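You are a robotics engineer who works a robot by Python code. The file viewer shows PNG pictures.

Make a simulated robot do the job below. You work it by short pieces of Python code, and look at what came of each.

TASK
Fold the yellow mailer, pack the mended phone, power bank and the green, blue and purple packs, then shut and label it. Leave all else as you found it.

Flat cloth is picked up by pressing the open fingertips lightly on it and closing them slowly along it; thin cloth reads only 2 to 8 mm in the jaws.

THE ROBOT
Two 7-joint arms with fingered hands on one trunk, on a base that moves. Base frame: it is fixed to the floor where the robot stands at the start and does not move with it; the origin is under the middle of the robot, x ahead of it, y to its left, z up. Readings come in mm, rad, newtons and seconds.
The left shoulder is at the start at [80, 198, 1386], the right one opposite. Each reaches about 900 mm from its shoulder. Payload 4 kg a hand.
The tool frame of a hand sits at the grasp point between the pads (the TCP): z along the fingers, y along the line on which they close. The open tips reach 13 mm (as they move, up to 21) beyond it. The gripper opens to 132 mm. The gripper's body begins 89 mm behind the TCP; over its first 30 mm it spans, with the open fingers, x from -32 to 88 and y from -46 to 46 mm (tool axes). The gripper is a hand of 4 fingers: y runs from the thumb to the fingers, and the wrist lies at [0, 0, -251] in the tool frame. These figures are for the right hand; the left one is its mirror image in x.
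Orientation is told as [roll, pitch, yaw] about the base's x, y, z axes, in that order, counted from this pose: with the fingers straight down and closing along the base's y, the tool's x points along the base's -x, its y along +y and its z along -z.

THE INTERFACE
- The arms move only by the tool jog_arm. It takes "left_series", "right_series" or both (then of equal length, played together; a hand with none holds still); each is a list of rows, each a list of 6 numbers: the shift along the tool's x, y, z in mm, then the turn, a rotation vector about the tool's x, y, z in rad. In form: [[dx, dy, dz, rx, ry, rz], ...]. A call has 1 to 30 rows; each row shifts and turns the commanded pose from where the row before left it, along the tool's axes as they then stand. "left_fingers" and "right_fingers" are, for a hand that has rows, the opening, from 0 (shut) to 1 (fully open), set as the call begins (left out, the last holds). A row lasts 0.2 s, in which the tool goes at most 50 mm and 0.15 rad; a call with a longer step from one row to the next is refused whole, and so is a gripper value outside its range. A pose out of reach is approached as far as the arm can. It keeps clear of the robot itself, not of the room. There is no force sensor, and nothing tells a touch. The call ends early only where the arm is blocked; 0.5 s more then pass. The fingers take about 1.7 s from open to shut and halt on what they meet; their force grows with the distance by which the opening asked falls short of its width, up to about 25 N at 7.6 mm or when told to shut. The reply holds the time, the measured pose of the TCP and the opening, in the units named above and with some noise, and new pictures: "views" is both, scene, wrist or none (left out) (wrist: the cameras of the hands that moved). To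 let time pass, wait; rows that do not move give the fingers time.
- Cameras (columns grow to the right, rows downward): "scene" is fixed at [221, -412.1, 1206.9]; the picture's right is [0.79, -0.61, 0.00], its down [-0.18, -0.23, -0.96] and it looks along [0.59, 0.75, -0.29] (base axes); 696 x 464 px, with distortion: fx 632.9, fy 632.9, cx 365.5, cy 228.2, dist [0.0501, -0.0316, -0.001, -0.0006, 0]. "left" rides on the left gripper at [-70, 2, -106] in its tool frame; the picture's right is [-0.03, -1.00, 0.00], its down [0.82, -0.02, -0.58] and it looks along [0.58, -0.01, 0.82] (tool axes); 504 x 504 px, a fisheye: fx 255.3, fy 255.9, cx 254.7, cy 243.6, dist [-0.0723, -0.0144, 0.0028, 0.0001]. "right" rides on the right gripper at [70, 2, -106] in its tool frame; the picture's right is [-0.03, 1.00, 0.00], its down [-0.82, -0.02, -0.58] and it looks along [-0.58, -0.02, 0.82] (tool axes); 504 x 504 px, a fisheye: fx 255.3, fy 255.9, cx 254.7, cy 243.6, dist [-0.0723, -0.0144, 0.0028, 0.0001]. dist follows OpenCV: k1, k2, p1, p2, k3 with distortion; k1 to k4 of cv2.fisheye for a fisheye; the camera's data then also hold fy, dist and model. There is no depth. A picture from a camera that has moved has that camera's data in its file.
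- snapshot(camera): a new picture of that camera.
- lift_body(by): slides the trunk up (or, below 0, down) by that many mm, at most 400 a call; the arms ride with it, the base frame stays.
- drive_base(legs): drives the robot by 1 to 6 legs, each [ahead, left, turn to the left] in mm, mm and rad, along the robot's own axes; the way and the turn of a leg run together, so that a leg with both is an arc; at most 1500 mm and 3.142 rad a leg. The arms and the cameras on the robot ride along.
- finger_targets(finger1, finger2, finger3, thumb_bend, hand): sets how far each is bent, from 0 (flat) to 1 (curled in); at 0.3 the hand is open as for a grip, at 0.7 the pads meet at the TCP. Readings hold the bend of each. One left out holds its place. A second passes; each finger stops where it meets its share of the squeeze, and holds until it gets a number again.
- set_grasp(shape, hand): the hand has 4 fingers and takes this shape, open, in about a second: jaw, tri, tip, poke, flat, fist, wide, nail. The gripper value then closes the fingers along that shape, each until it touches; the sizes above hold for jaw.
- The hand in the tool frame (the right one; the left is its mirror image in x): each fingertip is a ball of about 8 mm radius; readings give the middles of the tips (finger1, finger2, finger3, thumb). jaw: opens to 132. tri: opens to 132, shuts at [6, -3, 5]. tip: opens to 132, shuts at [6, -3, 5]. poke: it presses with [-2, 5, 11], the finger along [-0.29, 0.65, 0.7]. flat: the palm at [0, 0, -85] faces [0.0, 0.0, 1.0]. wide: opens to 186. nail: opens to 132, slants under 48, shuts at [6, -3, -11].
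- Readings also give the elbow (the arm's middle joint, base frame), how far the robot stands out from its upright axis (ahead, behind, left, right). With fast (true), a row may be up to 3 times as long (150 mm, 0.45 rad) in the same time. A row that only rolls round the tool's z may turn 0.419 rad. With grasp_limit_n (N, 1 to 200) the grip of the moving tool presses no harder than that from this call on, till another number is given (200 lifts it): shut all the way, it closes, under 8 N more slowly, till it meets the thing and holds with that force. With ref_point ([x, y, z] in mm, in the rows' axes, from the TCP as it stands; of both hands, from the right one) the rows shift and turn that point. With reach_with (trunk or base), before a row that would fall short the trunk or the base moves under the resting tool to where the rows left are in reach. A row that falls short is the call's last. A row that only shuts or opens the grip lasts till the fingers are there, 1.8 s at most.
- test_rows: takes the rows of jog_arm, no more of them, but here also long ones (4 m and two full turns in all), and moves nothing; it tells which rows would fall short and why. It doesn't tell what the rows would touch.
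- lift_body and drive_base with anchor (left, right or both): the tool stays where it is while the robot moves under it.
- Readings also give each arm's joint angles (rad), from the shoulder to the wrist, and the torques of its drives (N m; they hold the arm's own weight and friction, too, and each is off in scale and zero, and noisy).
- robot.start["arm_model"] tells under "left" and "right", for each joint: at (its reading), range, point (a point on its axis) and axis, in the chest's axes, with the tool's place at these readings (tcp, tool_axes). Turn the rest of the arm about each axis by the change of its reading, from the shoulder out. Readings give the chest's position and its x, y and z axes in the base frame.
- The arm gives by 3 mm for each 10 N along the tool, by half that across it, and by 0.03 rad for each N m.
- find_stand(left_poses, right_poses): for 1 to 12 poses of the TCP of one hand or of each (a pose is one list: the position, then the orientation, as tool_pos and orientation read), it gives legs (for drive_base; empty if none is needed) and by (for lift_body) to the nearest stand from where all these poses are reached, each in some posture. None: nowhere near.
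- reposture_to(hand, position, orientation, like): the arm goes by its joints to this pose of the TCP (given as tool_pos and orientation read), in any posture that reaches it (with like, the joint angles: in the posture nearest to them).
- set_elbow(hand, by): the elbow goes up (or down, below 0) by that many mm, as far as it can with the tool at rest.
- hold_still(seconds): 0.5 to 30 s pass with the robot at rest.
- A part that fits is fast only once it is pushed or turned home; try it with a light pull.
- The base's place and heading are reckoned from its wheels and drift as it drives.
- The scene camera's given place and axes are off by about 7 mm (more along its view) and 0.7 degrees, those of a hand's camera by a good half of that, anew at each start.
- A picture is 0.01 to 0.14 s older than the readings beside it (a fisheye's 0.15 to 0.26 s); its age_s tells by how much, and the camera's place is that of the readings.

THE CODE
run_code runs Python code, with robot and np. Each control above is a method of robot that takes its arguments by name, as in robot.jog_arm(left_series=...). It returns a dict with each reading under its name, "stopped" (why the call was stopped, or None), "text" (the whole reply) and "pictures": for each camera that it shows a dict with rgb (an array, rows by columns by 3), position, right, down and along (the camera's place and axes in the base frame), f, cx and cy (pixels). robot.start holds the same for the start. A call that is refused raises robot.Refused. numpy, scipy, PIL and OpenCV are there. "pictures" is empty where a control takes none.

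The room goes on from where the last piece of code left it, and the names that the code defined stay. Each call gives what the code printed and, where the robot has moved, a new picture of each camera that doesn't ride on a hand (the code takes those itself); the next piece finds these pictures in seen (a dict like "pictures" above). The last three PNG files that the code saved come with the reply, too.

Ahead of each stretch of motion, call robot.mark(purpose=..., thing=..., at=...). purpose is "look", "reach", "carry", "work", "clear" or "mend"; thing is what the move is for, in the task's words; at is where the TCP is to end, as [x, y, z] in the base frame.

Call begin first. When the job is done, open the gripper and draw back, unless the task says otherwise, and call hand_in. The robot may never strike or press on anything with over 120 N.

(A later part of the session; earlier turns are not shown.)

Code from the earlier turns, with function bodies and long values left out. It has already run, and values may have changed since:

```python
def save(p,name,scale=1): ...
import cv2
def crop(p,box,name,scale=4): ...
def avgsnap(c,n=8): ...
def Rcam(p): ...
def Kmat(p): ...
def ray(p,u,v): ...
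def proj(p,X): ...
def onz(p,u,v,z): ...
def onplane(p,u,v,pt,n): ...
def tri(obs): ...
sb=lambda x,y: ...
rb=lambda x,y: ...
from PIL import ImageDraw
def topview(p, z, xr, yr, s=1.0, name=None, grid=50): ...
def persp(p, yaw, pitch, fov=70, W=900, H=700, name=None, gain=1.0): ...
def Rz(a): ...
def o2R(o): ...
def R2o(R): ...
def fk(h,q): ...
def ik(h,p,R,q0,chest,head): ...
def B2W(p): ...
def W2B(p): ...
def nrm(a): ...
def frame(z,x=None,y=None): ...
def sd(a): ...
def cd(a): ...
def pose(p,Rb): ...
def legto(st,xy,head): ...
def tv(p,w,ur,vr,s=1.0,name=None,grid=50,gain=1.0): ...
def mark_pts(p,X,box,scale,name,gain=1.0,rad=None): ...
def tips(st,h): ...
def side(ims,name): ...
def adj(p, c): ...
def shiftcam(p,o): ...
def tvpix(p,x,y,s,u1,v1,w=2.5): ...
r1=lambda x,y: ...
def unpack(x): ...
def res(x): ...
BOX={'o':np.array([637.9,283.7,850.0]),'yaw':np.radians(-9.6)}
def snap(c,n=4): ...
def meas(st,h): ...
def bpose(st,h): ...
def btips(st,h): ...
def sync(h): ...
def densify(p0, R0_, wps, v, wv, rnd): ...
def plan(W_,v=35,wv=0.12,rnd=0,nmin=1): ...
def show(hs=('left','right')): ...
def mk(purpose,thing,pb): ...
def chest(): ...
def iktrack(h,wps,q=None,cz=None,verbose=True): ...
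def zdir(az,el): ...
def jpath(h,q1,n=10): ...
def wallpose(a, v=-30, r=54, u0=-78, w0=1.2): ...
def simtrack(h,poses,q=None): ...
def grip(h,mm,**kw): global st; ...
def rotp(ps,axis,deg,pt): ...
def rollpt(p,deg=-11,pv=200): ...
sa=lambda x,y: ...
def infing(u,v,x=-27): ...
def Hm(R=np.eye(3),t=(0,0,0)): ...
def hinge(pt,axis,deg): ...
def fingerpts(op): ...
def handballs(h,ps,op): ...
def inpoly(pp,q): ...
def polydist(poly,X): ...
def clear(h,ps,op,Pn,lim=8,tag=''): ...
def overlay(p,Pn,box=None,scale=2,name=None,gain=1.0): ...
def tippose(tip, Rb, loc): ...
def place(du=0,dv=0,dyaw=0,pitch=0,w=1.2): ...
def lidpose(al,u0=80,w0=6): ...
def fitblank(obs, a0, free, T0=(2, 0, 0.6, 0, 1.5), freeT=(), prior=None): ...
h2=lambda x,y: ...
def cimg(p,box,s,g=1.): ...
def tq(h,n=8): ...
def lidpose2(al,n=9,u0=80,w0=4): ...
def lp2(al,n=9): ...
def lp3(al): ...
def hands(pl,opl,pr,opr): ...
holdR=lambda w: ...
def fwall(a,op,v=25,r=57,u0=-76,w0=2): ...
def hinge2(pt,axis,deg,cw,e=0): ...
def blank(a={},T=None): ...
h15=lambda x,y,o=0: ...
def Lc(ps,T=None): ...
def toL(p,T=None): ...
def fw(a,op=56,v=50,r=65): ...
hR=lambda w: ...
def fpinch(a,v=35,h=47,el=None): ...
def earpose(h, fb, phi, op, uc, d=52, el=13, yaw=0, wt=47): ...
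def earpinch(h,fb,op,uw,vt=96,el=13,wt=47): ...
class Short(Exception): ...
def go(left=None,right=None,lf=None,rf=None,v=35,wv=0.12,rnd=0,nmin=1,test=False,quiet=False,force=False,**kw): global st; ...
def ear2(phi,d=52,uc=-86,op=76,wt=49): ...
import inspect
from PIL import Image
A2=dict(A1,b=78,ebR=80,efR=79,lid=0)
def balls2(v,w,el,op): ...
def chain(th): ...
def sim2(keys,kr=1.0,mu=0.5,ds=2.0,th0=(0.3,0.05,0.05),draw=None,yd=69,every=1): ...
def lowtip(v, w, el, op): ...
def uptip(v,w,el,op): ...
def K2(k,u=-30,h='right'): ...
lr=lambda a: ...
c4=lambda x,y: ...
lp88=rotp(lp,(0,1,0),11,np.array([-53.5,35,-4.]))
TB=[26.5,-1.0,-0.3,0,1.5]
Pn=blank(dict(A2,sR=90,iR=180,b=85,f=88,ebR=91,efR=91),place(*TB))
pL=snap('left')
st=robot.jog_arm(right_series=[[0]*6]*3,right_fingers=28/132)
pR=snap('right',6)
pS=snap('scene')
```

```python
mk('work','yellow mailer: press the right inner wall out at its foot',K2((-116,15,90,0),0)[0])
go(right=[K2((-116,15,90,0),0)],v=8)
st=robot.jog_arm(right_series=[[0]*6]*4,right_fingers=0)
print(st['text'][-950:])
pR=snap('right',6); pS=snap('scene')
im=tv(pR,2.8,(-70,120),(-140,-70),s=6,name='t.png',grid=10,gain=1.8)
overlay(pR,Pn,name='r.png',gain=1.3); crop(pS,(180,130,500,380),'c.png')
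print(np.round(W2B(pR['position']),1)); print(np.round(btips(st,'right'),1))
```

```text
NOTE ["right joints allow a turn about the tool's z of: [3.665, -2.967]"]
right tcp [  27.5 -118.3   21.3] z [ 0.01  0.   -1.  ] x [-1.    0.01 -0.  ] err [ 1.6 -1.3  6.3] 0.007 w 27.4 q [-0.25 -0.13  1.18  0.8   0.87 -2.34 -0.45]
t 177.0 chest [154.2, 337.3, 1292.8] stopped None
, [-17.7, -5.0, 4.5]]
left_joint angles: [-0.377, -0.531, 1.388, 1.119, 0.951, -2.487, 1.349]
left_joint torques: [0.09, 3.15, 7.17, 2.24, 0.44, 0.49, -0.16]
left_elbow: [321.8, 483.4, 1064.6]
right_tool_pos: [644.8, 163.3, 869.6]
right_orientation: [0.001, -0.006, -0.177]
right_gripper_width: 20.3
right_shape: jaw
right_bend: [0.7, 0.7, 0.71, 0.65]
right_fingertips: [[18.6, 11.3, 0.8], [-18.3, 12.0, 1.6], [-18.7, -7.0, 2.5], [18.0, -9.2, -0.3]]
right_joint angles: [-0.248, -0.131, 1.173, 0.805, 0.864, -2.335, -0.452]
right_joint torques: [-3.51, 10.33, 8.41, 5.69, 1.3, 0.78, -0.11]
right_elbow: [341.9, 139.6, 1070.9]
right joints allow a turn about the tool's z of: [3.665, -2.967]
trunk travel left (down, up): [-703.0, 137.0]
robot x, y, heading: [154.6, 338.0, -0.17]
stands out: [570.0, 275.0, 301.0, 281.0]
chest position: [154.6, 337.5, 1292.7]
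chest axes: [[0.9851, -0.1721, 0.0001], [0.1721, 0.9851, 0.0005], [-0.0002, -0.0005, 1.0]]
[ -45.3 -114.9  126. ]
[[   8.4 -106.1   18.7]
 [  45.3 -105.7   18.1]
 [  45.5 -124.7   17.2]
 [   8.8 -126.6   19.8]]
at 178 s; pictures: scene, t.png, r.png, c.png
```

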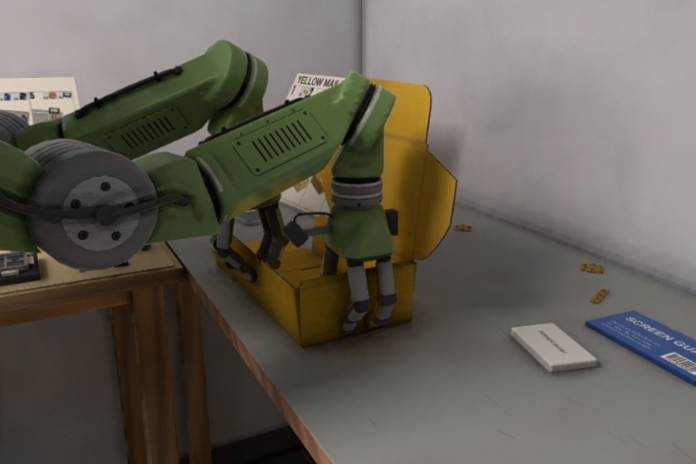

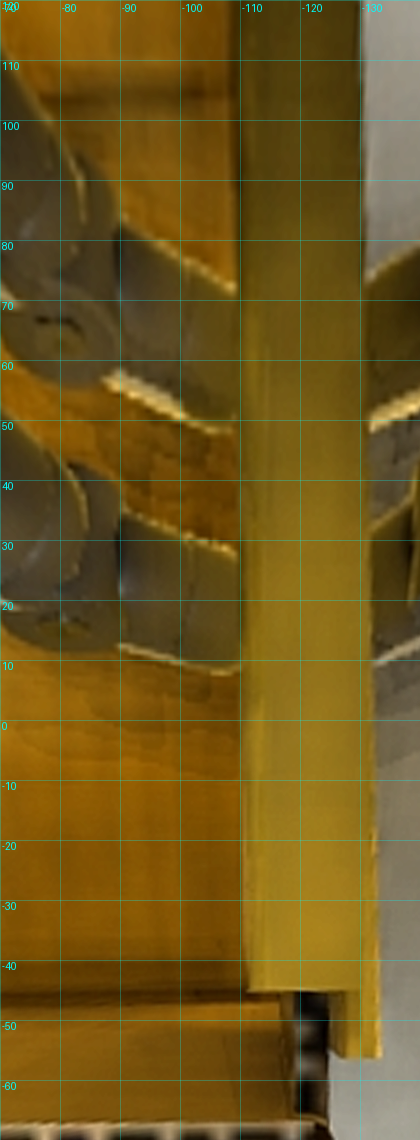

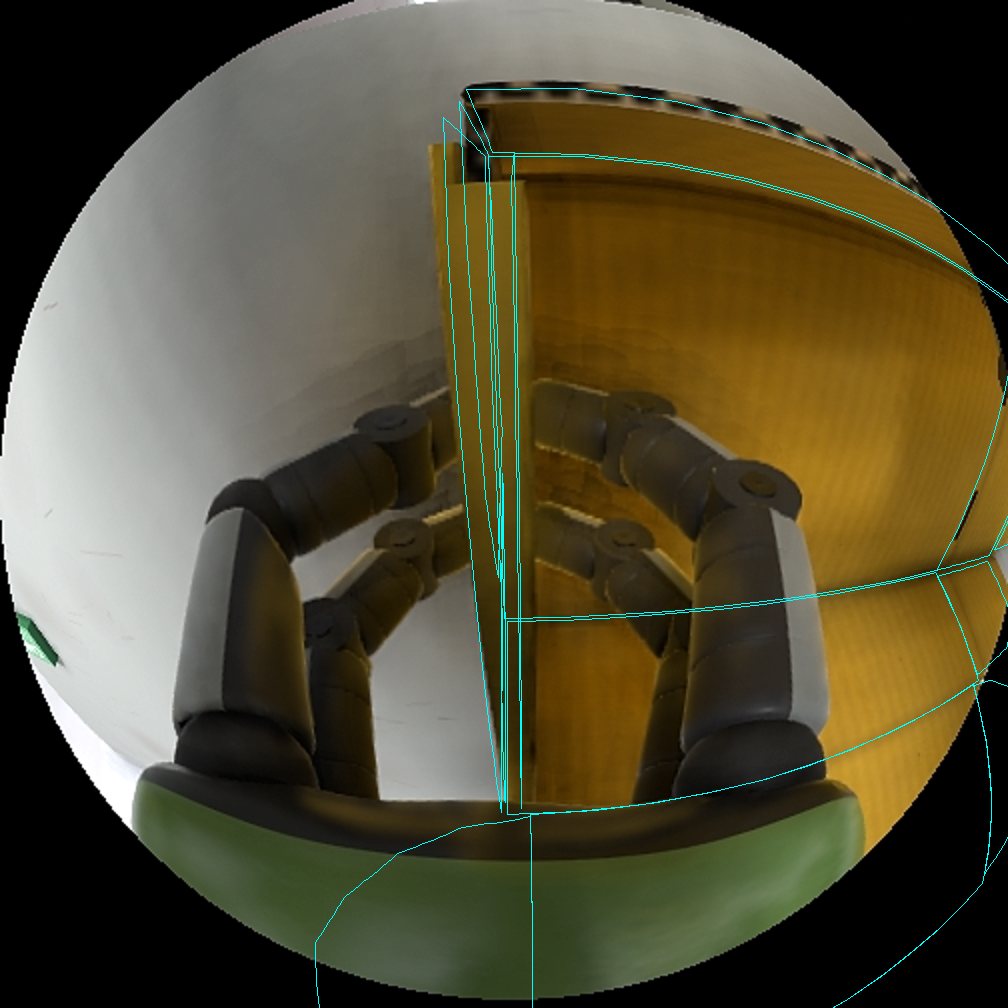

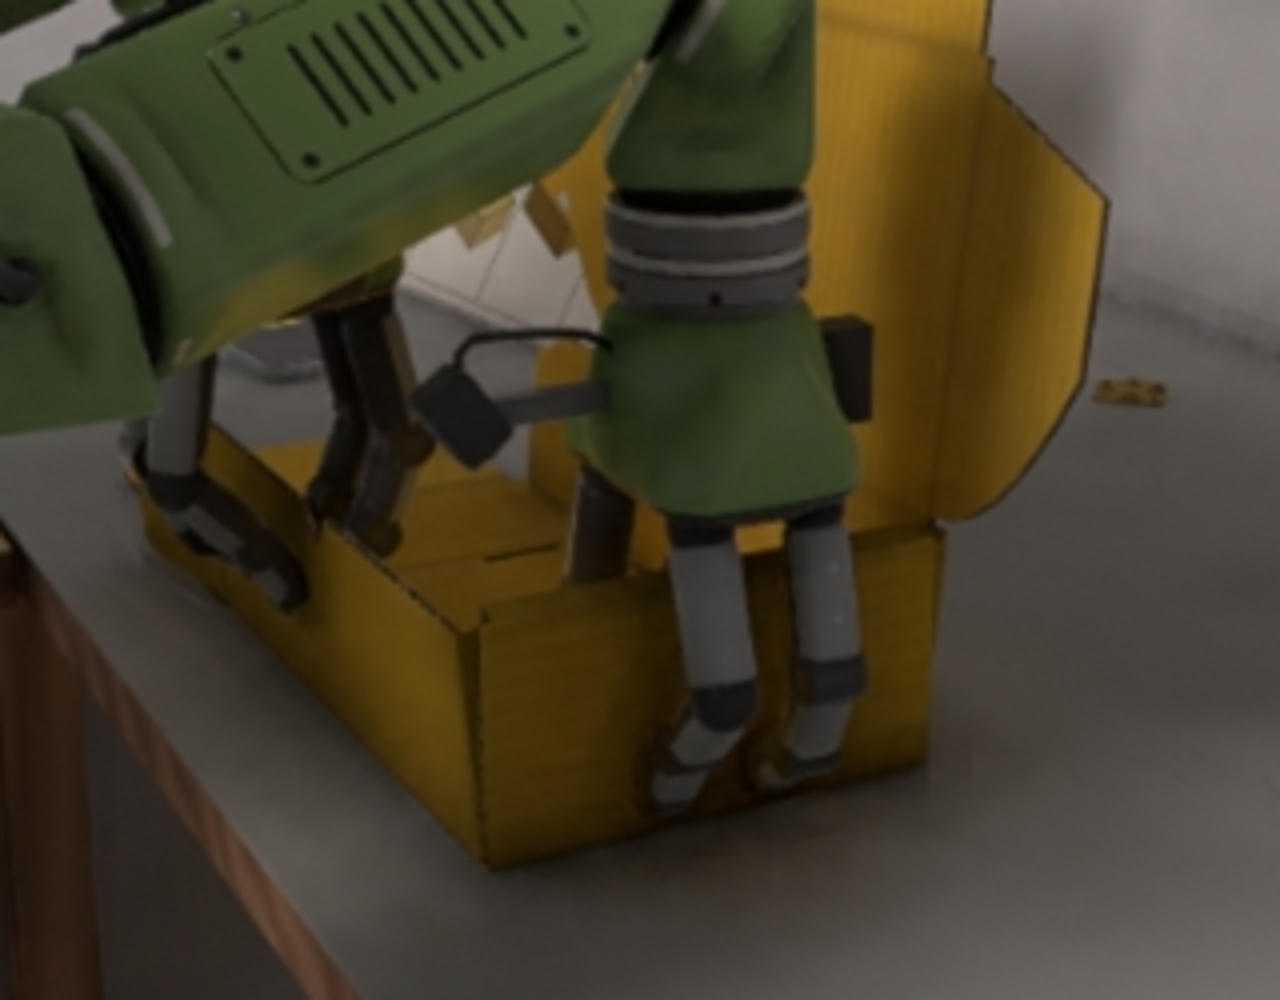

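```python
mk('work','yellow mailer: check that the right tabs hold',K2((-116,15,90,0),0)[0])
st=robot.jog_arm(right_series=[[0]*6]*2,right_fingers=30/132)
print(st['text'][-950:-350])
pR=snap('right',6); pS=snap('scene')
im=tv(pR,2.8,(-70,120),(-140,-70),s=6,name='t.png',grid=10,gain=1.8)
overlay(pR,Pn,name='r.png',gain=1.3); crop(pS,(180,130,500,380),'c.png')
print(np.round(W2B(pR['position']),1)); print(np.round(btips(st,'right'),1))
```

```text
[-17.7, -5.0, 4.5]]
left_joint angles: [-0.377, -0.532, 1.389, 1.117, 0.953, -2.489, 1.351]
left_joint torques: [0.55, 3.61, 6.75, 1.93, 0.15, 0.34, -0.16]
left_elbow: [321.8, 483.4, 1064.6]
right_tool_pos: [644.0, 164.3, 866.2]
right_orientation: [0.005, 0.001, -0.173]
right_gripper_width: 27.0
right_shape: jaw
right_bend: [0.67, 0.66, 0.69, 0.63]
right_fingertips: [[18.6, 15.4, 0.8], [-17.8, 16.2, 1.9], [-18.3, -12.4, 2.8], [17.2, -13.0, 2.1]]
right_joint angles: [-0.25, -0.133, 1.168, 0.806, 0.867, -2.33, -0.461]
right_joint torques: [-0.15, 11.51, 10.88, 7.35, -0.29, -0.43, 0.04]
right_el
[ -46.6 -113.6  122.5]
[[   7.4 -101.2   15.5]
 [  43.8 -100.6   14.4]
 [  44.2 -129.2   13.3]
 [   8.7 -129.6   14.1]]
at 181 s; pictures: scene, t.png, r.png, c.png
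```

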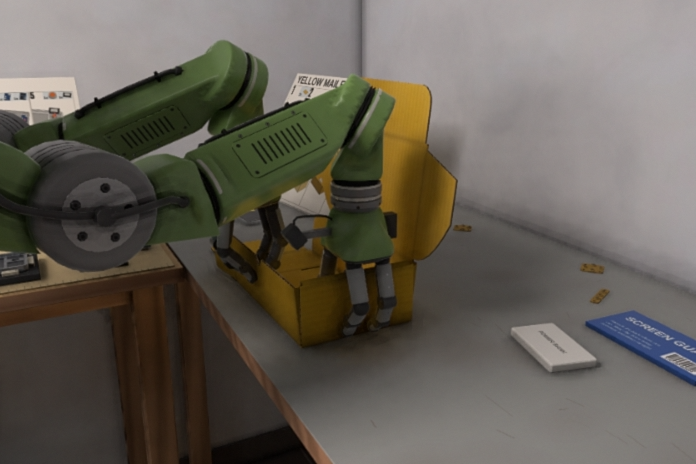

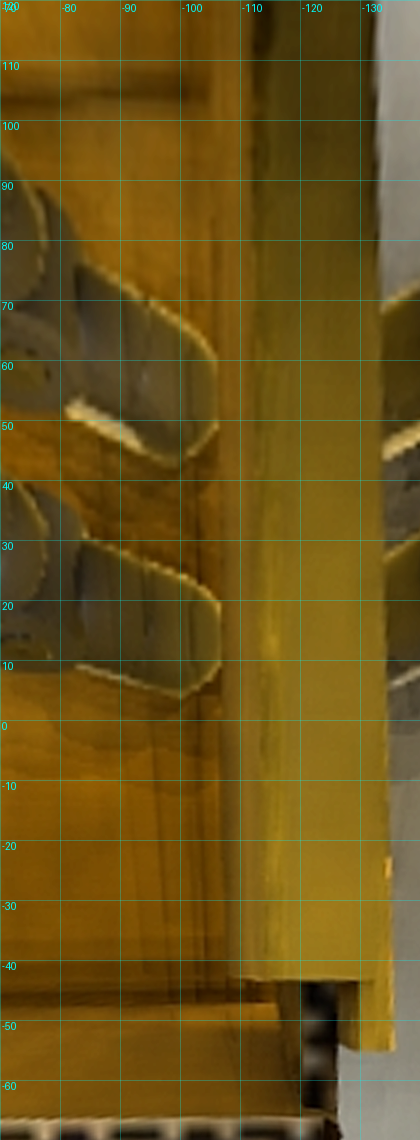

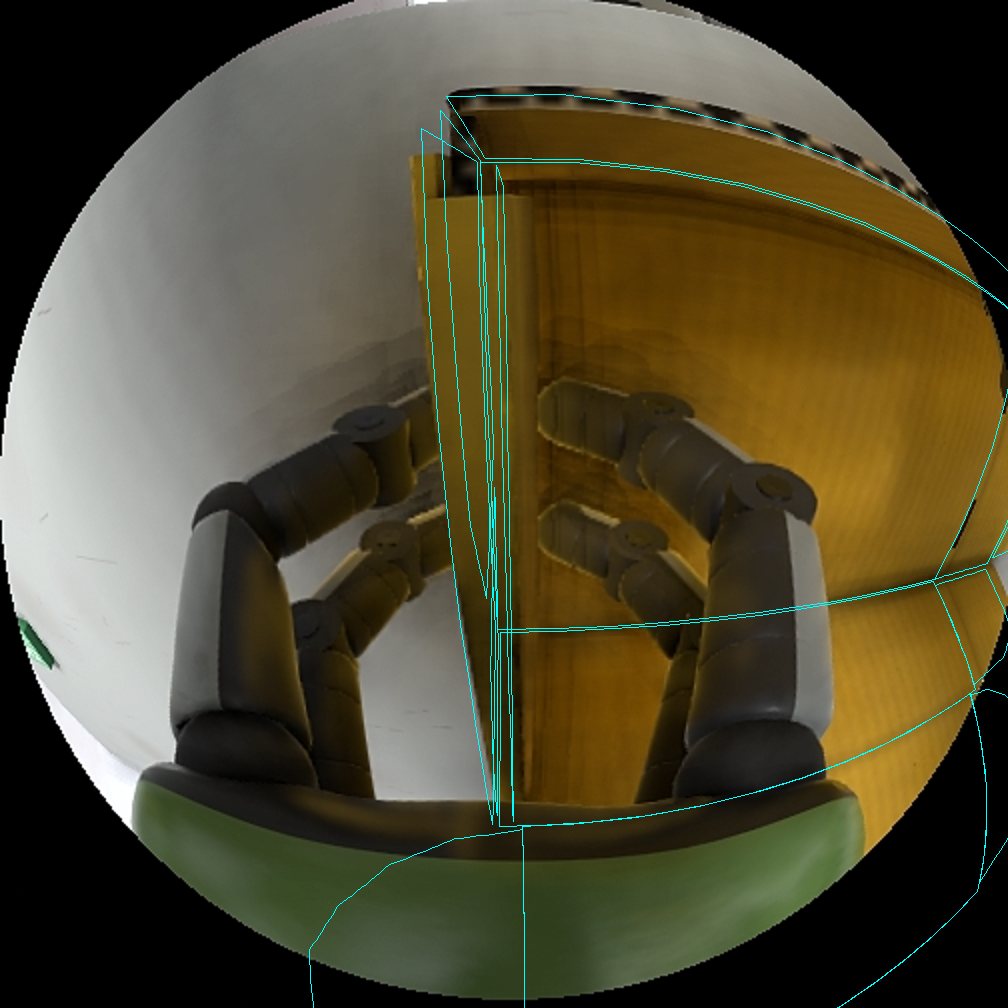

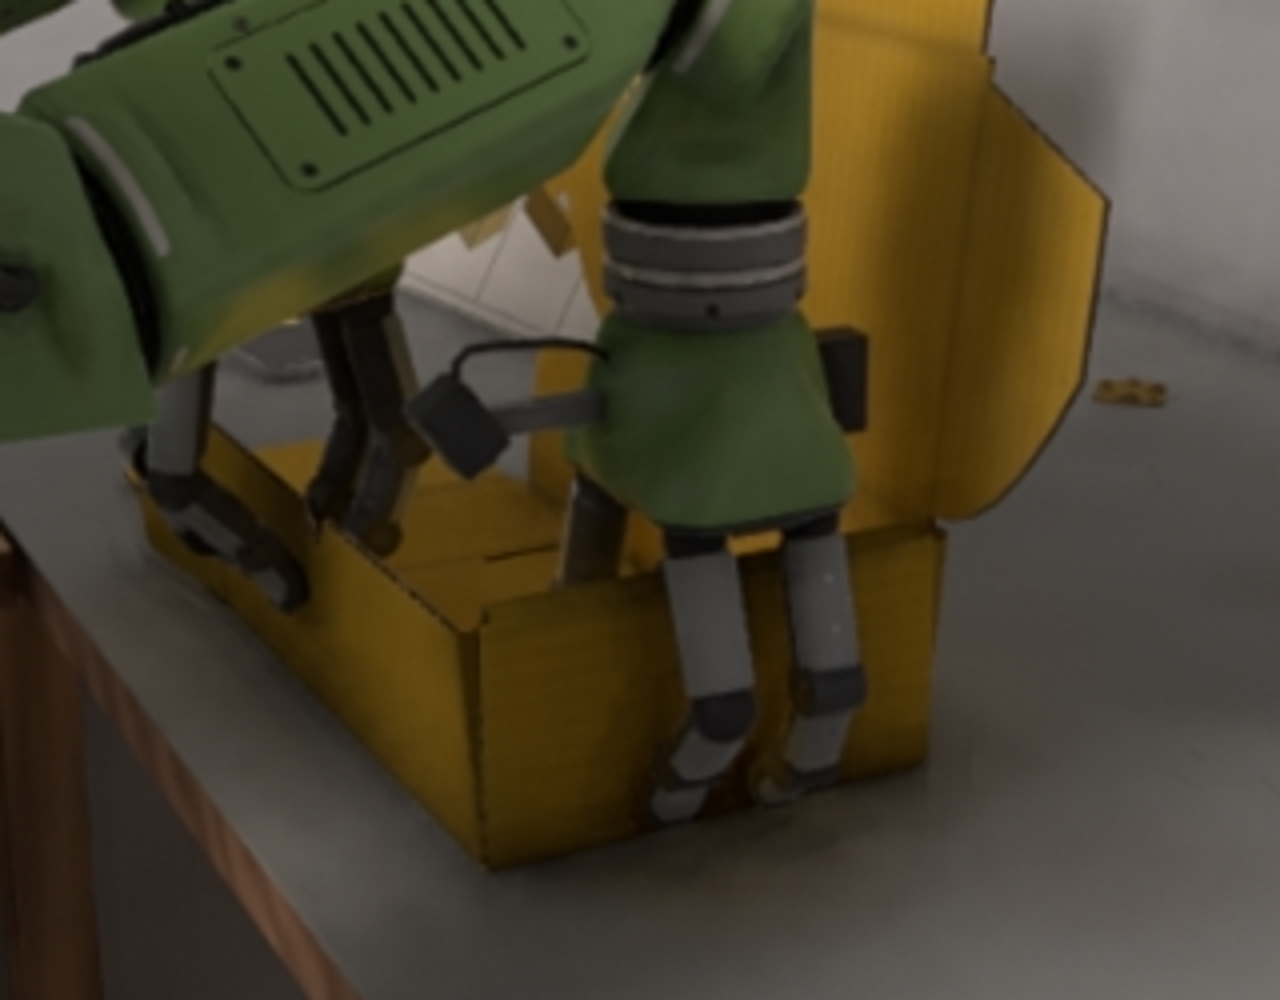

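```python
A3=dict(A2,sR=90,iR=180,b=85,f=88,ebR=90,efR=90); Pn=blank(A3,place(*TB))
def tilt(tv_,tu,xs):
    # hand leaning: top toward +v by tv_ deg, toward -u by tu deg; x along xs*u
    z=nrm([np.tan(np.radians(tu)),-np.tan(np.radians(tv_)),-1]); return frame(z,x=(xs,0,0))
for uR,tvR,tuR in ((-25,-12,0),(-30,-15,5),(-35,-15,8)):
    pr=Lc(tippose((uR,-116,18),tilt(tvR,tuR,-1),(0,0,2)))
    clear('right',pr,4,{k:v for k,v in Pn.items() if k in('f','lid','wR','b','tuck')},lim=15)
    for uL,tvL,tuL in ((42,28,14),(42,35,14),(45,35,18),(40,22,12)):
        for xs in (1,):
            pl=Lc(tippose((uL,-114.5,81),tilt(tvL,tuL,xs),(0,0,9)))
            print('  ',uL,tvL,tuL,hands(pl,0,pr,4),end=' | '); clear('left',pl,0,{k:v for k,v in Pn.items() if k in('f','lid','wR','b','tuck')},lim=15)
pl=Lc(tippose((42,-114.5,81),tilt(30,14,1),(0,0,9)))
print(np.round(pl[1],2)); 
iktrack('left',[(np.array(lp88[0])+[0,0,60],lp88[1]),(np.array([0,0,130.]),frame(nrm([.15,-.25,-1]),x=(1,1,0))),pl])
iktrack('right',[Lc(tippose((-30,-116,18),tilt(-15,5,-1),(0,0,2)))])
```

```text
right [   1. -117.   20.] TABLE:tip-y+x:5
   42 28 14 hands R:palm L:prox+y-x -12 |  left [  66. -112.   89.] 
   42 35 14 hands R:palm L:prox+y-x -10 |  left [  66. -111.   88.] 
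   45 35 18 hands R:palm L:prox+y-x -11 |  left [  69. -111.   88.] 
   40 22 12 hands R:palm L:prox+y-x -11 |  left [  64. -112.   89.] 
 right [  -4. -117.   20.] TABLE:tip-y+x:3
   42 28 14 hands R:palm L:prox+y-x 2 |  left [  66. -112.   89.] 
   42 35 14 hands R:palm L:prox+y-x 6 |  left [  66. -111.   88.] 
   45 35 18 hands R:palm L:prox+y-x 4 |  left [  69. -111.   88.] 
   40 22 12 hands R:palm L:prox+y-x 3 |  left [  64. -112.   89.] 
 right [  -9. -117.   20.] f:prox+y+x:9 TABLE:tip-y+x:2
   42 28 14 hands R:palm L:prox+y-x 14 |  left [  66. -112.   89.] 
   42 35 14 hands R:palm L:prox+y-x 17 |  left [  66. -111.   88.] 
   45 35 18 hands R:palm L:prox+y-x 15 |  left [  69. -111.   88.] 
   40 22 12 hands R:palm L:palm 14 |  left [  64. -112.   89.] 
[[ 0.98 -0.    0.21]
 [ 0.1  -0.87 -0.49]
 [ 0.18  0.5  -0.85]]
left [-55.  35. 104.] [-0.38 -0.57  1.63  0.98  1.07 -2.64  1.47] 0.0 0.0 elbow [-336.  143.  249.] wrist [-68.  35. 355.]
left [  0.   0. 130.] [-0.29 -0.3   1.33  1.15  1.24 -2.57  0.63] 0.0 0.0 elbow [-296.  138.  226.] wrist [-36.  60. 371.]
left [  66. -111.   89.] [-0.36  0.03  0.87  1.14  1.05 -1.98 -0.4 ] 0.0 0.0 elbow [-257.  114.  197.] wrist [ 14.  12. 301.]
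right [  -4. -117.   20.] [-0.11 -0.4   1.22  1.07  1.04 -2.21 -0.59] 0.0 0.0 elbow [-325. -215.  199.] wrist [ -26. -182.  262.]
at 181 s; pictures: none, as the robot has not moved
```

```python
def extra(st):
    return [l for l in st['text'].split('\n') if not l.startswith(('time','left_','right_','trunk','robot x','stands','chest','left joints','right joints'))]
src=inspect.getsource(go).replace("'stands','chest'))]","'stands','chest','left joints','right joints'))]"); 
import linecache
def redefine(src,name):
    fn=f'<{name}{len(linecache.cache)}>'; linecache.cache[fn]=(len(src),None,src.splitlines(True),fn); exec(compile(src,fn,'exec'),globals())
redefine(src,'go')
prR=Lc(tippose((-33,-115.5,19),tilt(-15,7,-1),(0,0,2)))
mk('work','yellow mailer: hold the right inner wall out at its foot',prR[0])
go(right=[prR],v=12,wv=0.08)
st=robot.jog_arm(right_series=[[0]*6],right_fingers=0); print(extra(st))
prR2=(prR[0]-[0,0,3],prR[1])
plT=lambda d:Lc(tippose(np.array((45,-114.5,81))+d*nrm([-0.08,0.25,1]),tilt(33,15,1),(0,0,9)))
up=(np.array(lp88[0])+[0,0,58],lp88[1]); mid=(np.array([15,-15,135.]),frame(nrm([.2,-.3,-1]),x=(1,0.8,0)))
for p_,o in ((up,30),(mid,10),(plT(25),0),(plT(0),0)): print(hands(p_,o,prR2,4),end=' | '); clear('left',p_,o,Pn,lim=12)
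mk('clear','yellow mailer: front wall',up[0])
go(left=[(np.array(lp88[0])+[0,0,7],lp88[1])],right=[prR2],lf=24,v=4,nmin=2,quiet=True)
go(left=[up],v=30,quiet=True)
mk('reach','yellow mailer: top of the right wall',plT(12)[0])
go(left=[mid,plT(35),plT(12)],lf=0,v=30,wv=0.14,rnd=15)
pR=snap('right'); pS=snap('scene'); pL=snap('left')
overlay(pR,Pn,name='r.png',gain=1.3); crop(pS,(180,130,500,380),'c.png'); overlay(pL,Pn,name='l.png',gain=1.3)
print(np.round(btips(st,'right'),1),np.round(btips(st,'left'),1))
```

```text
right tcp [  -7.5 -116.2   21. ] z [ 0.12  0.26 -0.96] x [-0.99  0.04 -0.12] err [-0.2  0.7  0.1] 0.01 w 27.8 q [-0.12 -0.46  1.24  1.12  1.01 -2.16 -0.62]
t 182.2 chest [156.2, 338.5, 1291.6] stopped None
[]
hands R:wrist L:cam 74 |  left [-55.  35. 102.] 
hands R:palm L:tip+y-x 53 |  left [ 15. -15. 135.] 
hands R:palm L:prox+y-x 17 |  left [  67. -105.  113.] 
hands R:palm L:prox+y-x 14 |  left [  69. -111.   88.] ebR:tip-y-x:3 sR:tip+y-x:-4 iR:tip-y-x:-3
left tcp [  67.5 -105.6   97.5] z [ 0.21 -0.53 -0.82] x [0.98 0.11 0.18] err [-0.6  2.4 -2.5] 0.006 w 0.2 q [-0.33  0.06  0.76  1.27  1.12 -2.03 -0.36]
t 188.0 chest [157.9, 336.9, 1291.1] stopped None
[[ -25.  -109.5   20.5]
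 [  12.4 -108.9   24. ]
 [  11.5 -128.3   19.2]
 [ -24.7 -128.8   15.5]] [[  51.6 -114.1   92.6]
 [  86.6 -110.4   99.4]
 [  85.7 -101.5   93.7]
 [  50.4 -105.4   88.7]]
at 188 s; pictures: scene, r.png, c.png, l.png
```

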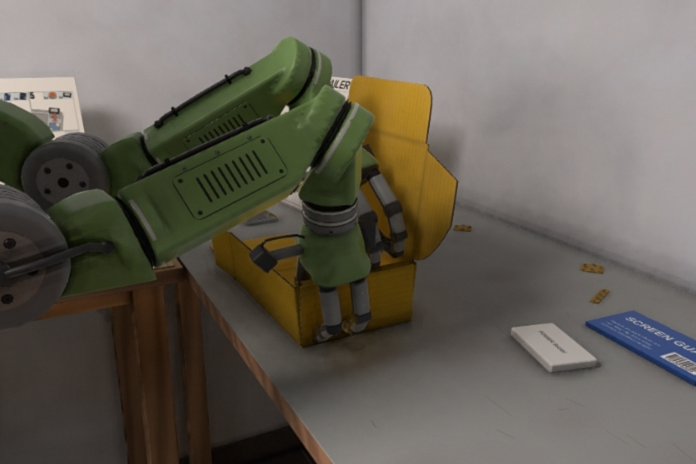

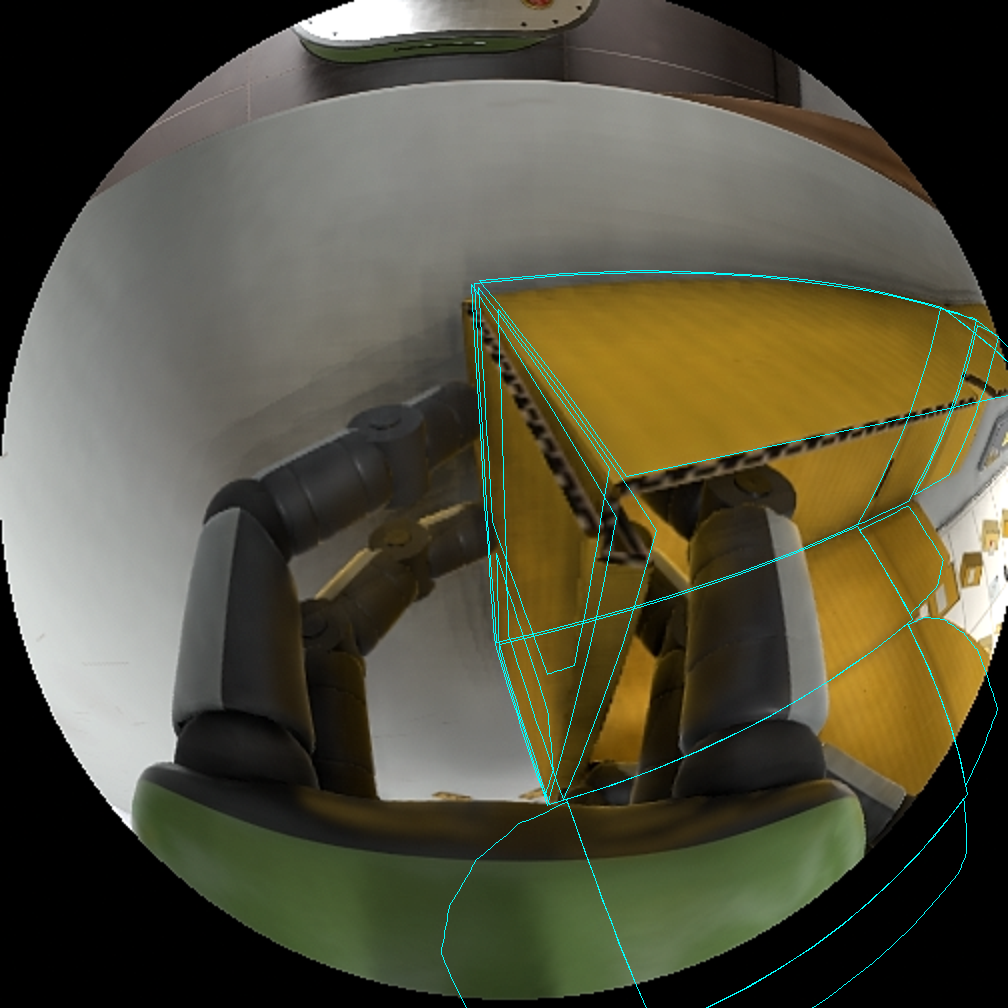

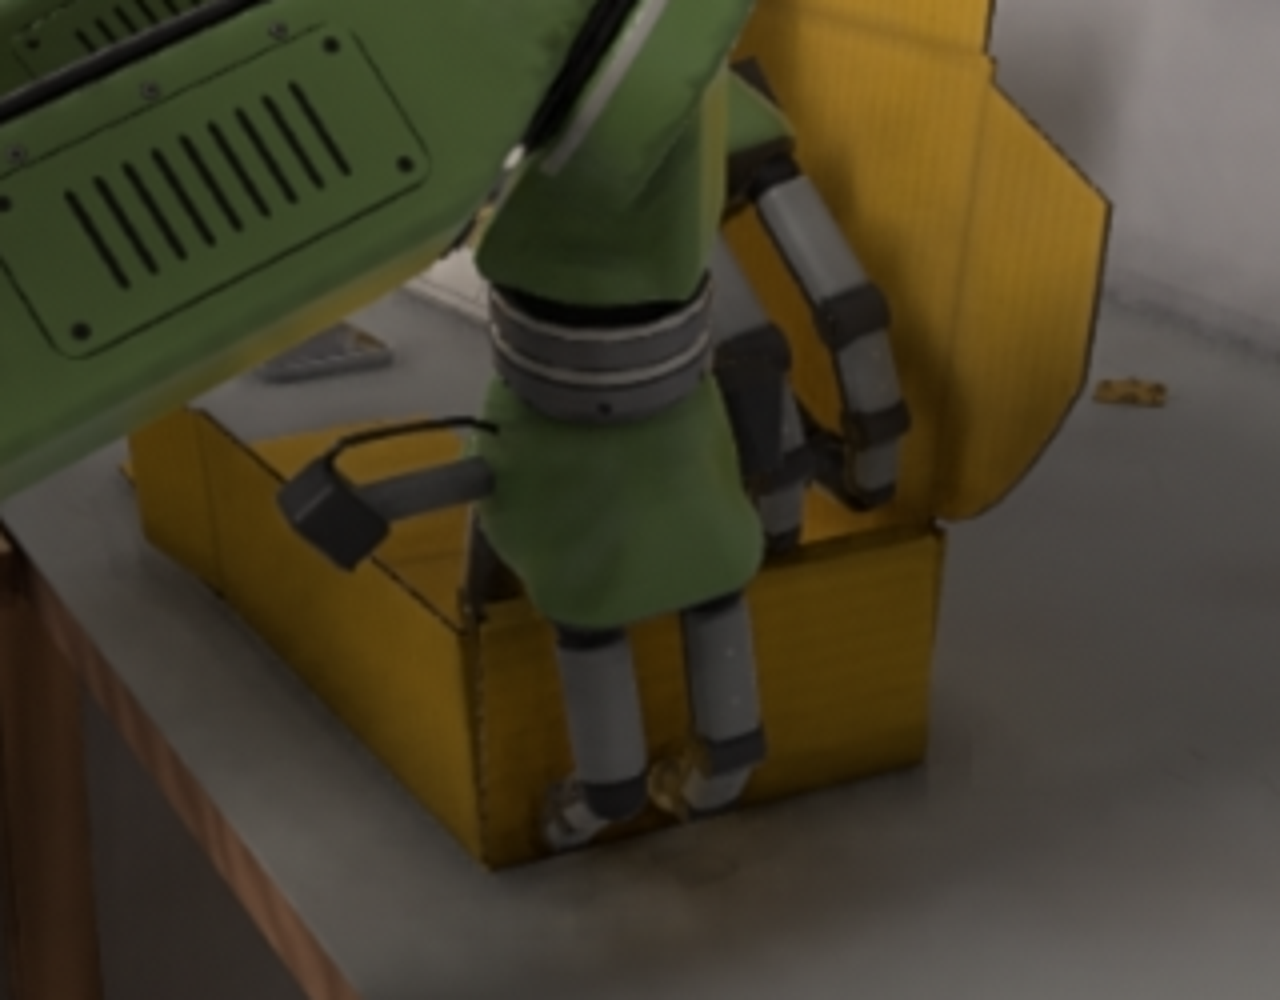

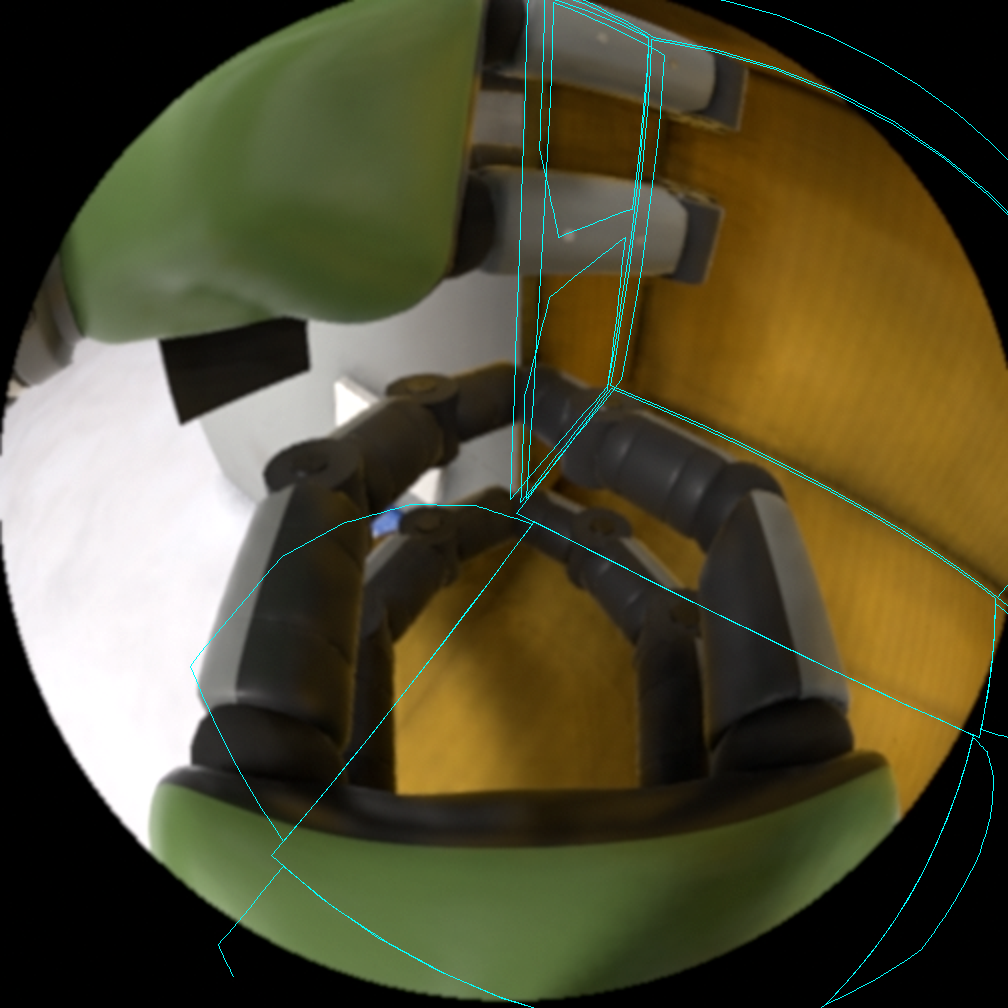

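```python
pR=snap('right',8)
crop({'rgb':np.clip(pR['rgb']*1.8,0,255).astype(np.uint8)},(225,135,345,315),'c.png',scale=7)
pRa=pR
print(np.round(W2B(pR['position']),1))
# rectified on the plane of the roll's front end
def planeview(p,o,e1,e2,r1,r2,s=8,gain=1.6,name=None,grid=5):
    a=np.arange(r1[0],r1[1],1/s); b=np.arange(r2[1],r2[0],-1/s); A_,B_=np.meshgrid(a,b)
    X=np.array(o,float)+A_.reshape(-1,1)*np.array(e1,float)+B_.reshape(-1,1)*np.array(e2,float)
    Rw=Rz(np.radians(-9.6)); Xw=X@Rw.T+np.array(BOX['o']); uv=proj(p,Xw)
    im=cv2.remap(p['rgb'],uv[:,0].reshape(A_.shape).astype(np.float32),uv[:,1].reshape(A_.shape).astype(np.float32),cv2.INTER_CUBIC)
    im=Image.fromarray(np.clip(im*float(gain),0,255).astype(np.uint8)); d=ImageDraw.Draw(im)
    for x in np.arange(np.ceil(r1[0]/grid)*grid,r1[1],grid): d.line([((x-r1[0])*s,0),((x-r1[0])*s,8)],fill=(0,255,255)); d.text(((x-r1[0])*s+2,8),str(int(x)),fill=(0,255,255))
    for y in np.arange(np.ceil(r2[0]/grid)*grid,r2[1],grid): d.line([(0,(r2[1]-y)*s),(8,(r2[1]-y)*s)],fill=(0,255,255)); d.text((10,(r2[1]-y)*s-4),str(int(y)),fill=(0,255,255))
    if name: im.save(name)
    return im
print(BOX, np.round(B2W([10,20,30]),2), np.round(np.array([10,20,30])@Rz(np.radians(-9.6)).T+np.array(BOX['o']),2))
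planeview(pR,(-48,0,0),(0,-1,0),(0,0,1),(100,140),(0,95),s=11,name='p.png')
```

```text
[ -91.3 -140.8  114.4]
{'o': array([637.9, 283.7, 850. ]), 'yaw': np.float64(-0.16755160819145562)} [651.1  301.75 880.  ] [651.1  301.75 880.  ]
at 188 s; pictures: c.png, p.png
```

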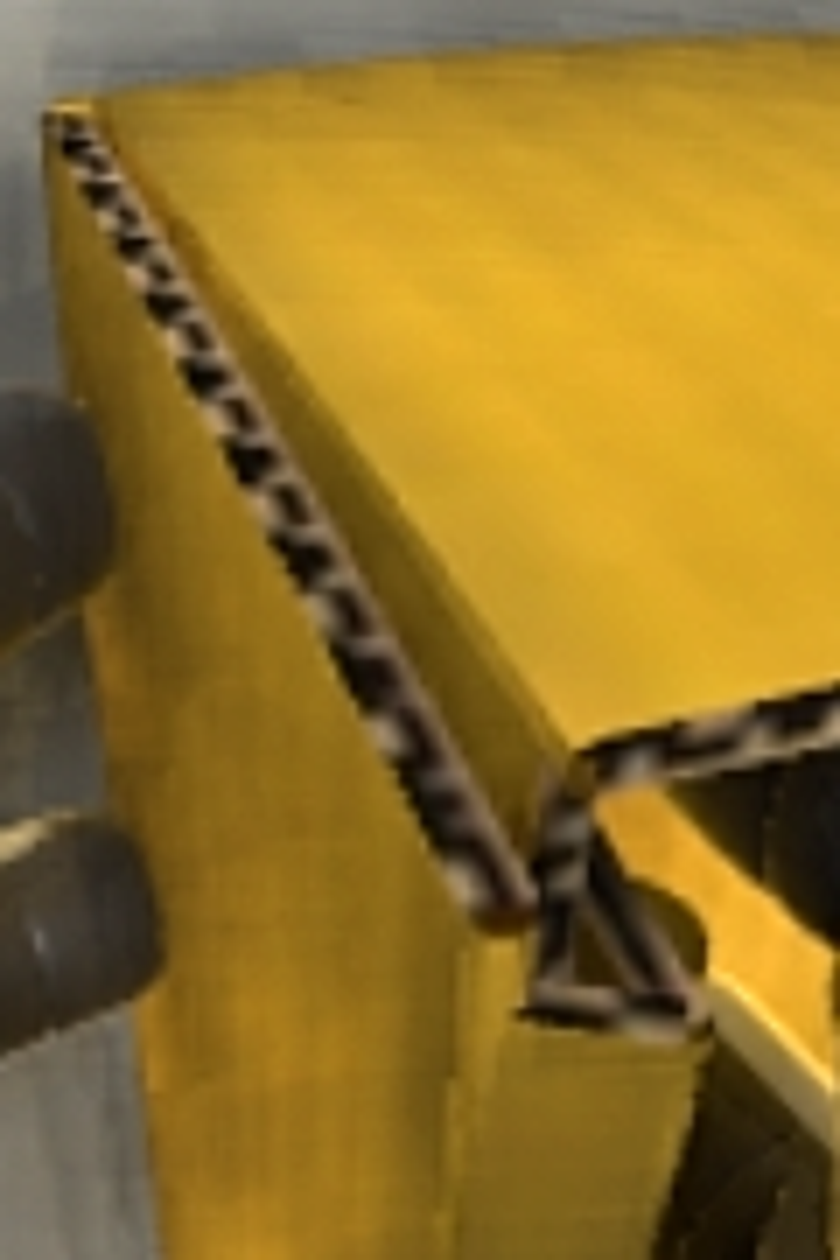

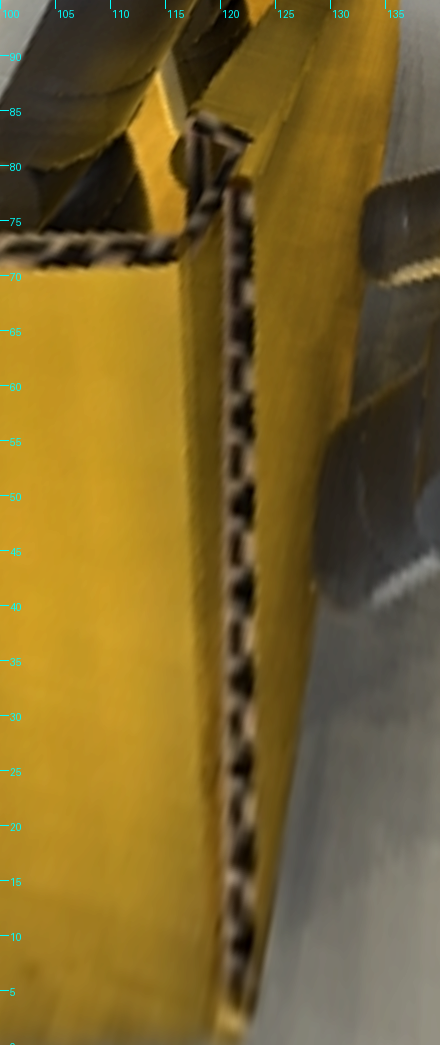

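```python
p0=plT(12)
pA=(p0[0]+[0,-6.5,0],p0[1]); pB=(p0[0]+[0,-7.5,-14],p0[1])
mk('work','yellow mailer: press the top of the right inner wall down',pB[0])
go(left=[pA,pB],v=4,rnd=2)
print(extra(st)); show()
pR=snap('right',6); pS=snap('scene')
side([planeview(pRa,(-44,0,0),(0,-1,0),(0,0,1),(100,135),(55,95),s=14),planeview(pR,(-44,0,0),(0,-1,0),(0,0,1),(100,135),(55,95),s=14)],'p.png')
crop(pS,(180,130,500,380),'c.png')
print(np.round(btips(st,'right'),1),np.round(btips(st,'left'),1))
```

```text
left tcp [  67.  -115.7   94.3] z [ 0.22 -0.53 -0.82] x [0.98 0.12 0.18] err [-1.  -0.2  8.3] 0.003 w 0.2 q [-0.35  0.07  0.74  1.27  1.1  -1.99 -0.37]
t 189.5 chest [155.0, 336.4, 1291.8] stopped None
[]
left tcp [  67.  -115.7   94.3] z [ 0.22 -0.53 -0.82] x [0.98 0.12 0.18] err [-1.  -0.2  8.3] 0.003 w 0.2 q [-0.35  0.07  0.74  1.27  1.1  -1.99 -0.37]
right tcp [  -8.3 -119.9   22.2] z [ 0.12  0.26 -0.96] x [-0.99  0.04 -0.11] err [-1.  -3.   4.3] 0.009 w 19.2 q [-0.12 -0.46  1.25  1.12  1.01 -2.17 -0.61]
t 189.5 chest [155.0, 336.4, 1291.8] stopped None
[[ -26.5 -110.9   21.9]
 [  10.1 -110.5   26.4]
 [   9.5 -129.3   19.8]
 [ -26.4 -129.6   15.4]] [[  50.8 -125.    88.3]
 [  86.3 -121.8   96.7]
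 [  86.2 -112.4   89.7]
 [  50.1 -117.    85.8]]
at 190 s; pictures: scene, p.png, c.png
```

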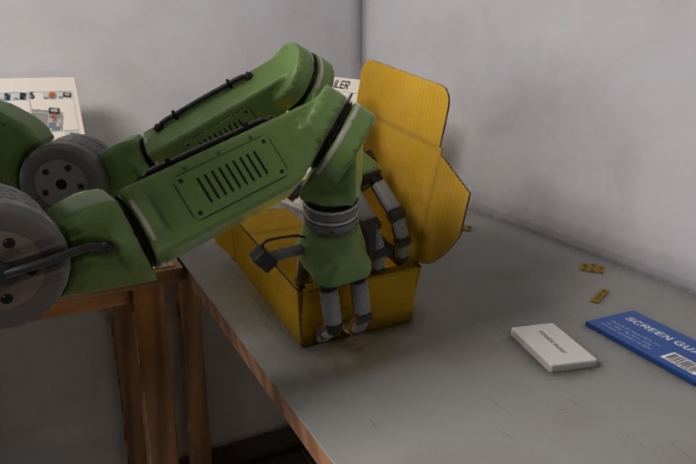

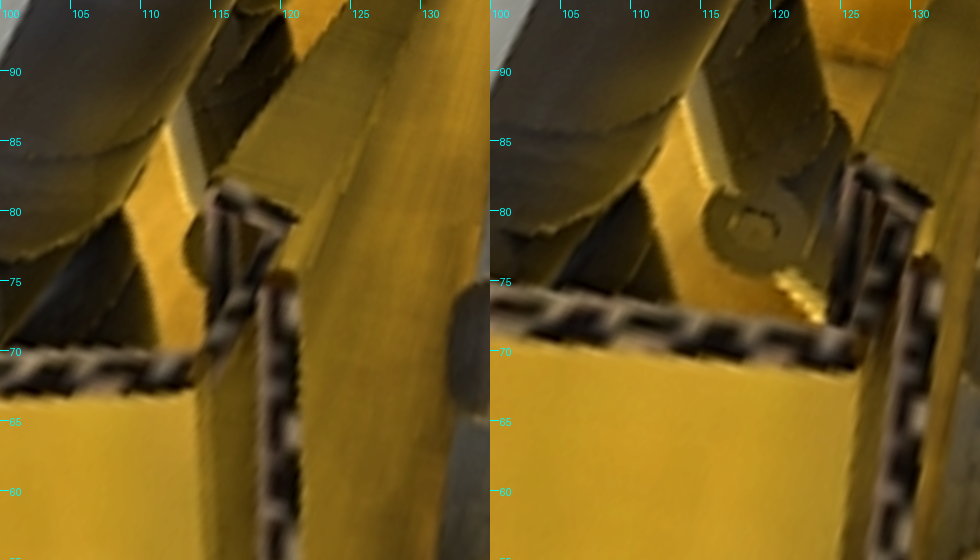

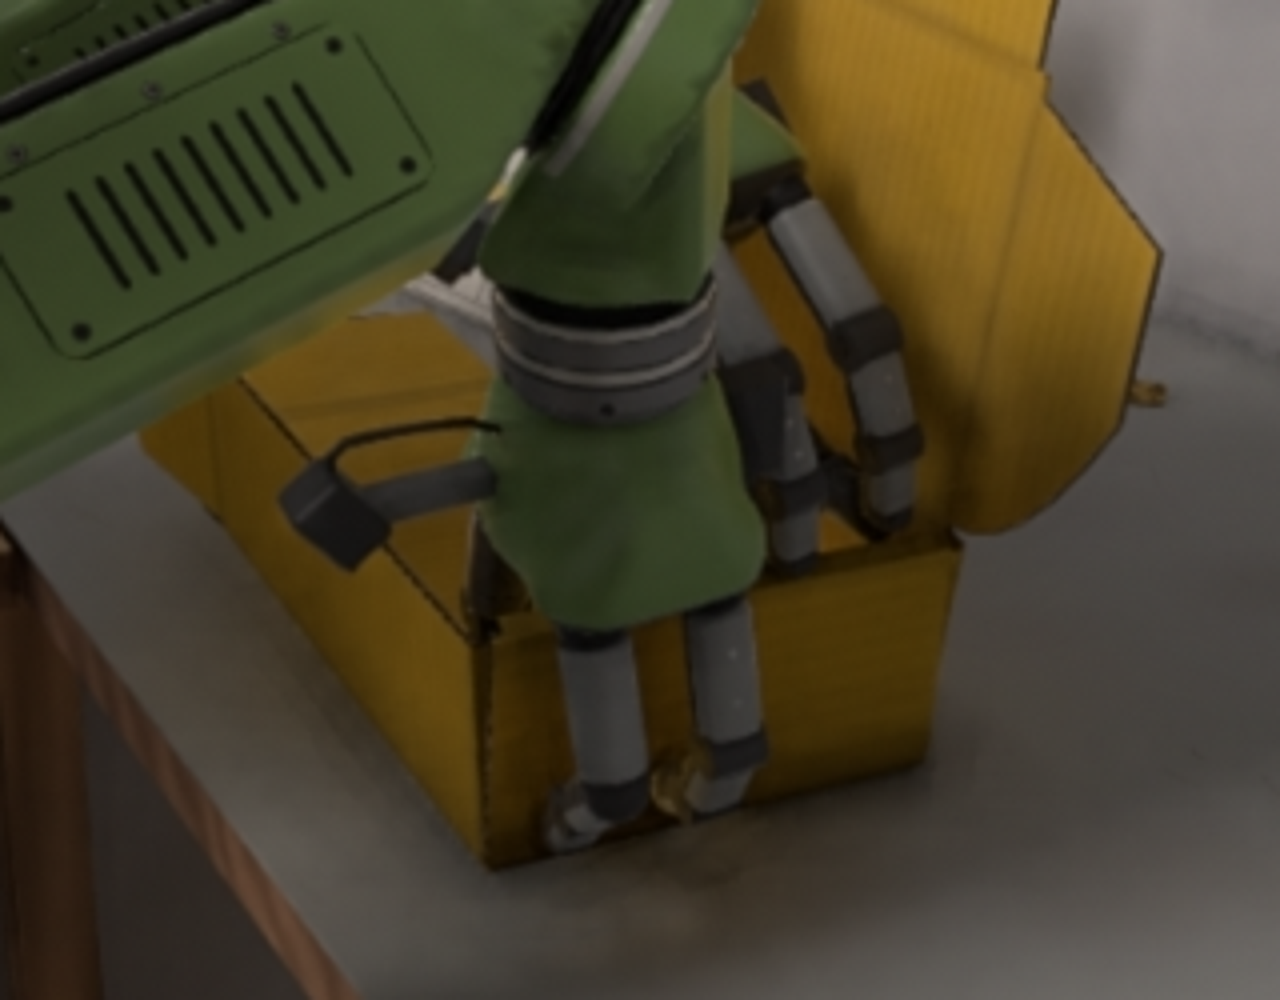

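```python
pC=(pB[0]+[0,10,-1],pB[1]); pD=(pB[0]+[0,11,-8],pB[1])
mk('work','yellow mailer: press the top of the right inner wall down',pD[0])
go(left=[pC,pD],v=4,rnd=2)
print(extra(st)); show()
pR=snap('right',6); pS=snap('scene')
side([planeview(pRa,(-44,0,0),(0,-1,0),(0,0,1),(100,135),(55,95),s=14),planeview(pR,(-44,0,0),(0,-1,0),(0,0,1),(100,135),(55,95),s=14)],'p.png')
crop(pS,(180,130,500,380),'c.png')
print(np.round(btips(st,'right'),1),np.round(btips(st,'left'),1))
```

```text
left tcp [  67.  -105.7   91.7] z [ 0.22 -0.54 -0.81] x [0.98 0.12 0.18] err [-1.1 -1.2 13.7] 0.009 w 0.2 q [-0.32  0.05  0.74  1.27  1.12 -1.99 -0.4 ]
t 191.0 chest [155.2, 338.8, 1291.2] stopped None
[]
left tcp [  67.  -105.7   91.7] z [ 0.22 -0.54 -0.81] x [0.98 0.12 0.18] err [-1.1 -1.2 13.7] 0.009 w 0.2 q [-0.32  0.05  0.74  1.27  1.12 -1.99 -0.4 ]
right tcp [  -6.7 -116.2   19.9] z [ 0.12  0.26 -0.96] x [-0.99  0.04 -0.11] err [0.6 0.6 2. ] 0.005 w 18.9 q [-0.12 -0.46  1.24  1.11  1.   -2.16 -0.61]
t 191.0 chest [155.2, 338.8, 1291.2] stopped None
[[ -24.7 -106.2   18.6]
 [  11.3 -106.4   22.7]
 [  11.1 -125.6   17.6]
 [ -24.8 -126.1   13.1]] [[  50.8 -118.1   87.8]
 [  86.2 -111.8   94.1]
 [  86.1 -102.4   87. ]
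 [  50.3 -107.7   84.4]]
at 191 s; pictures: scene, p.png, c.png
```

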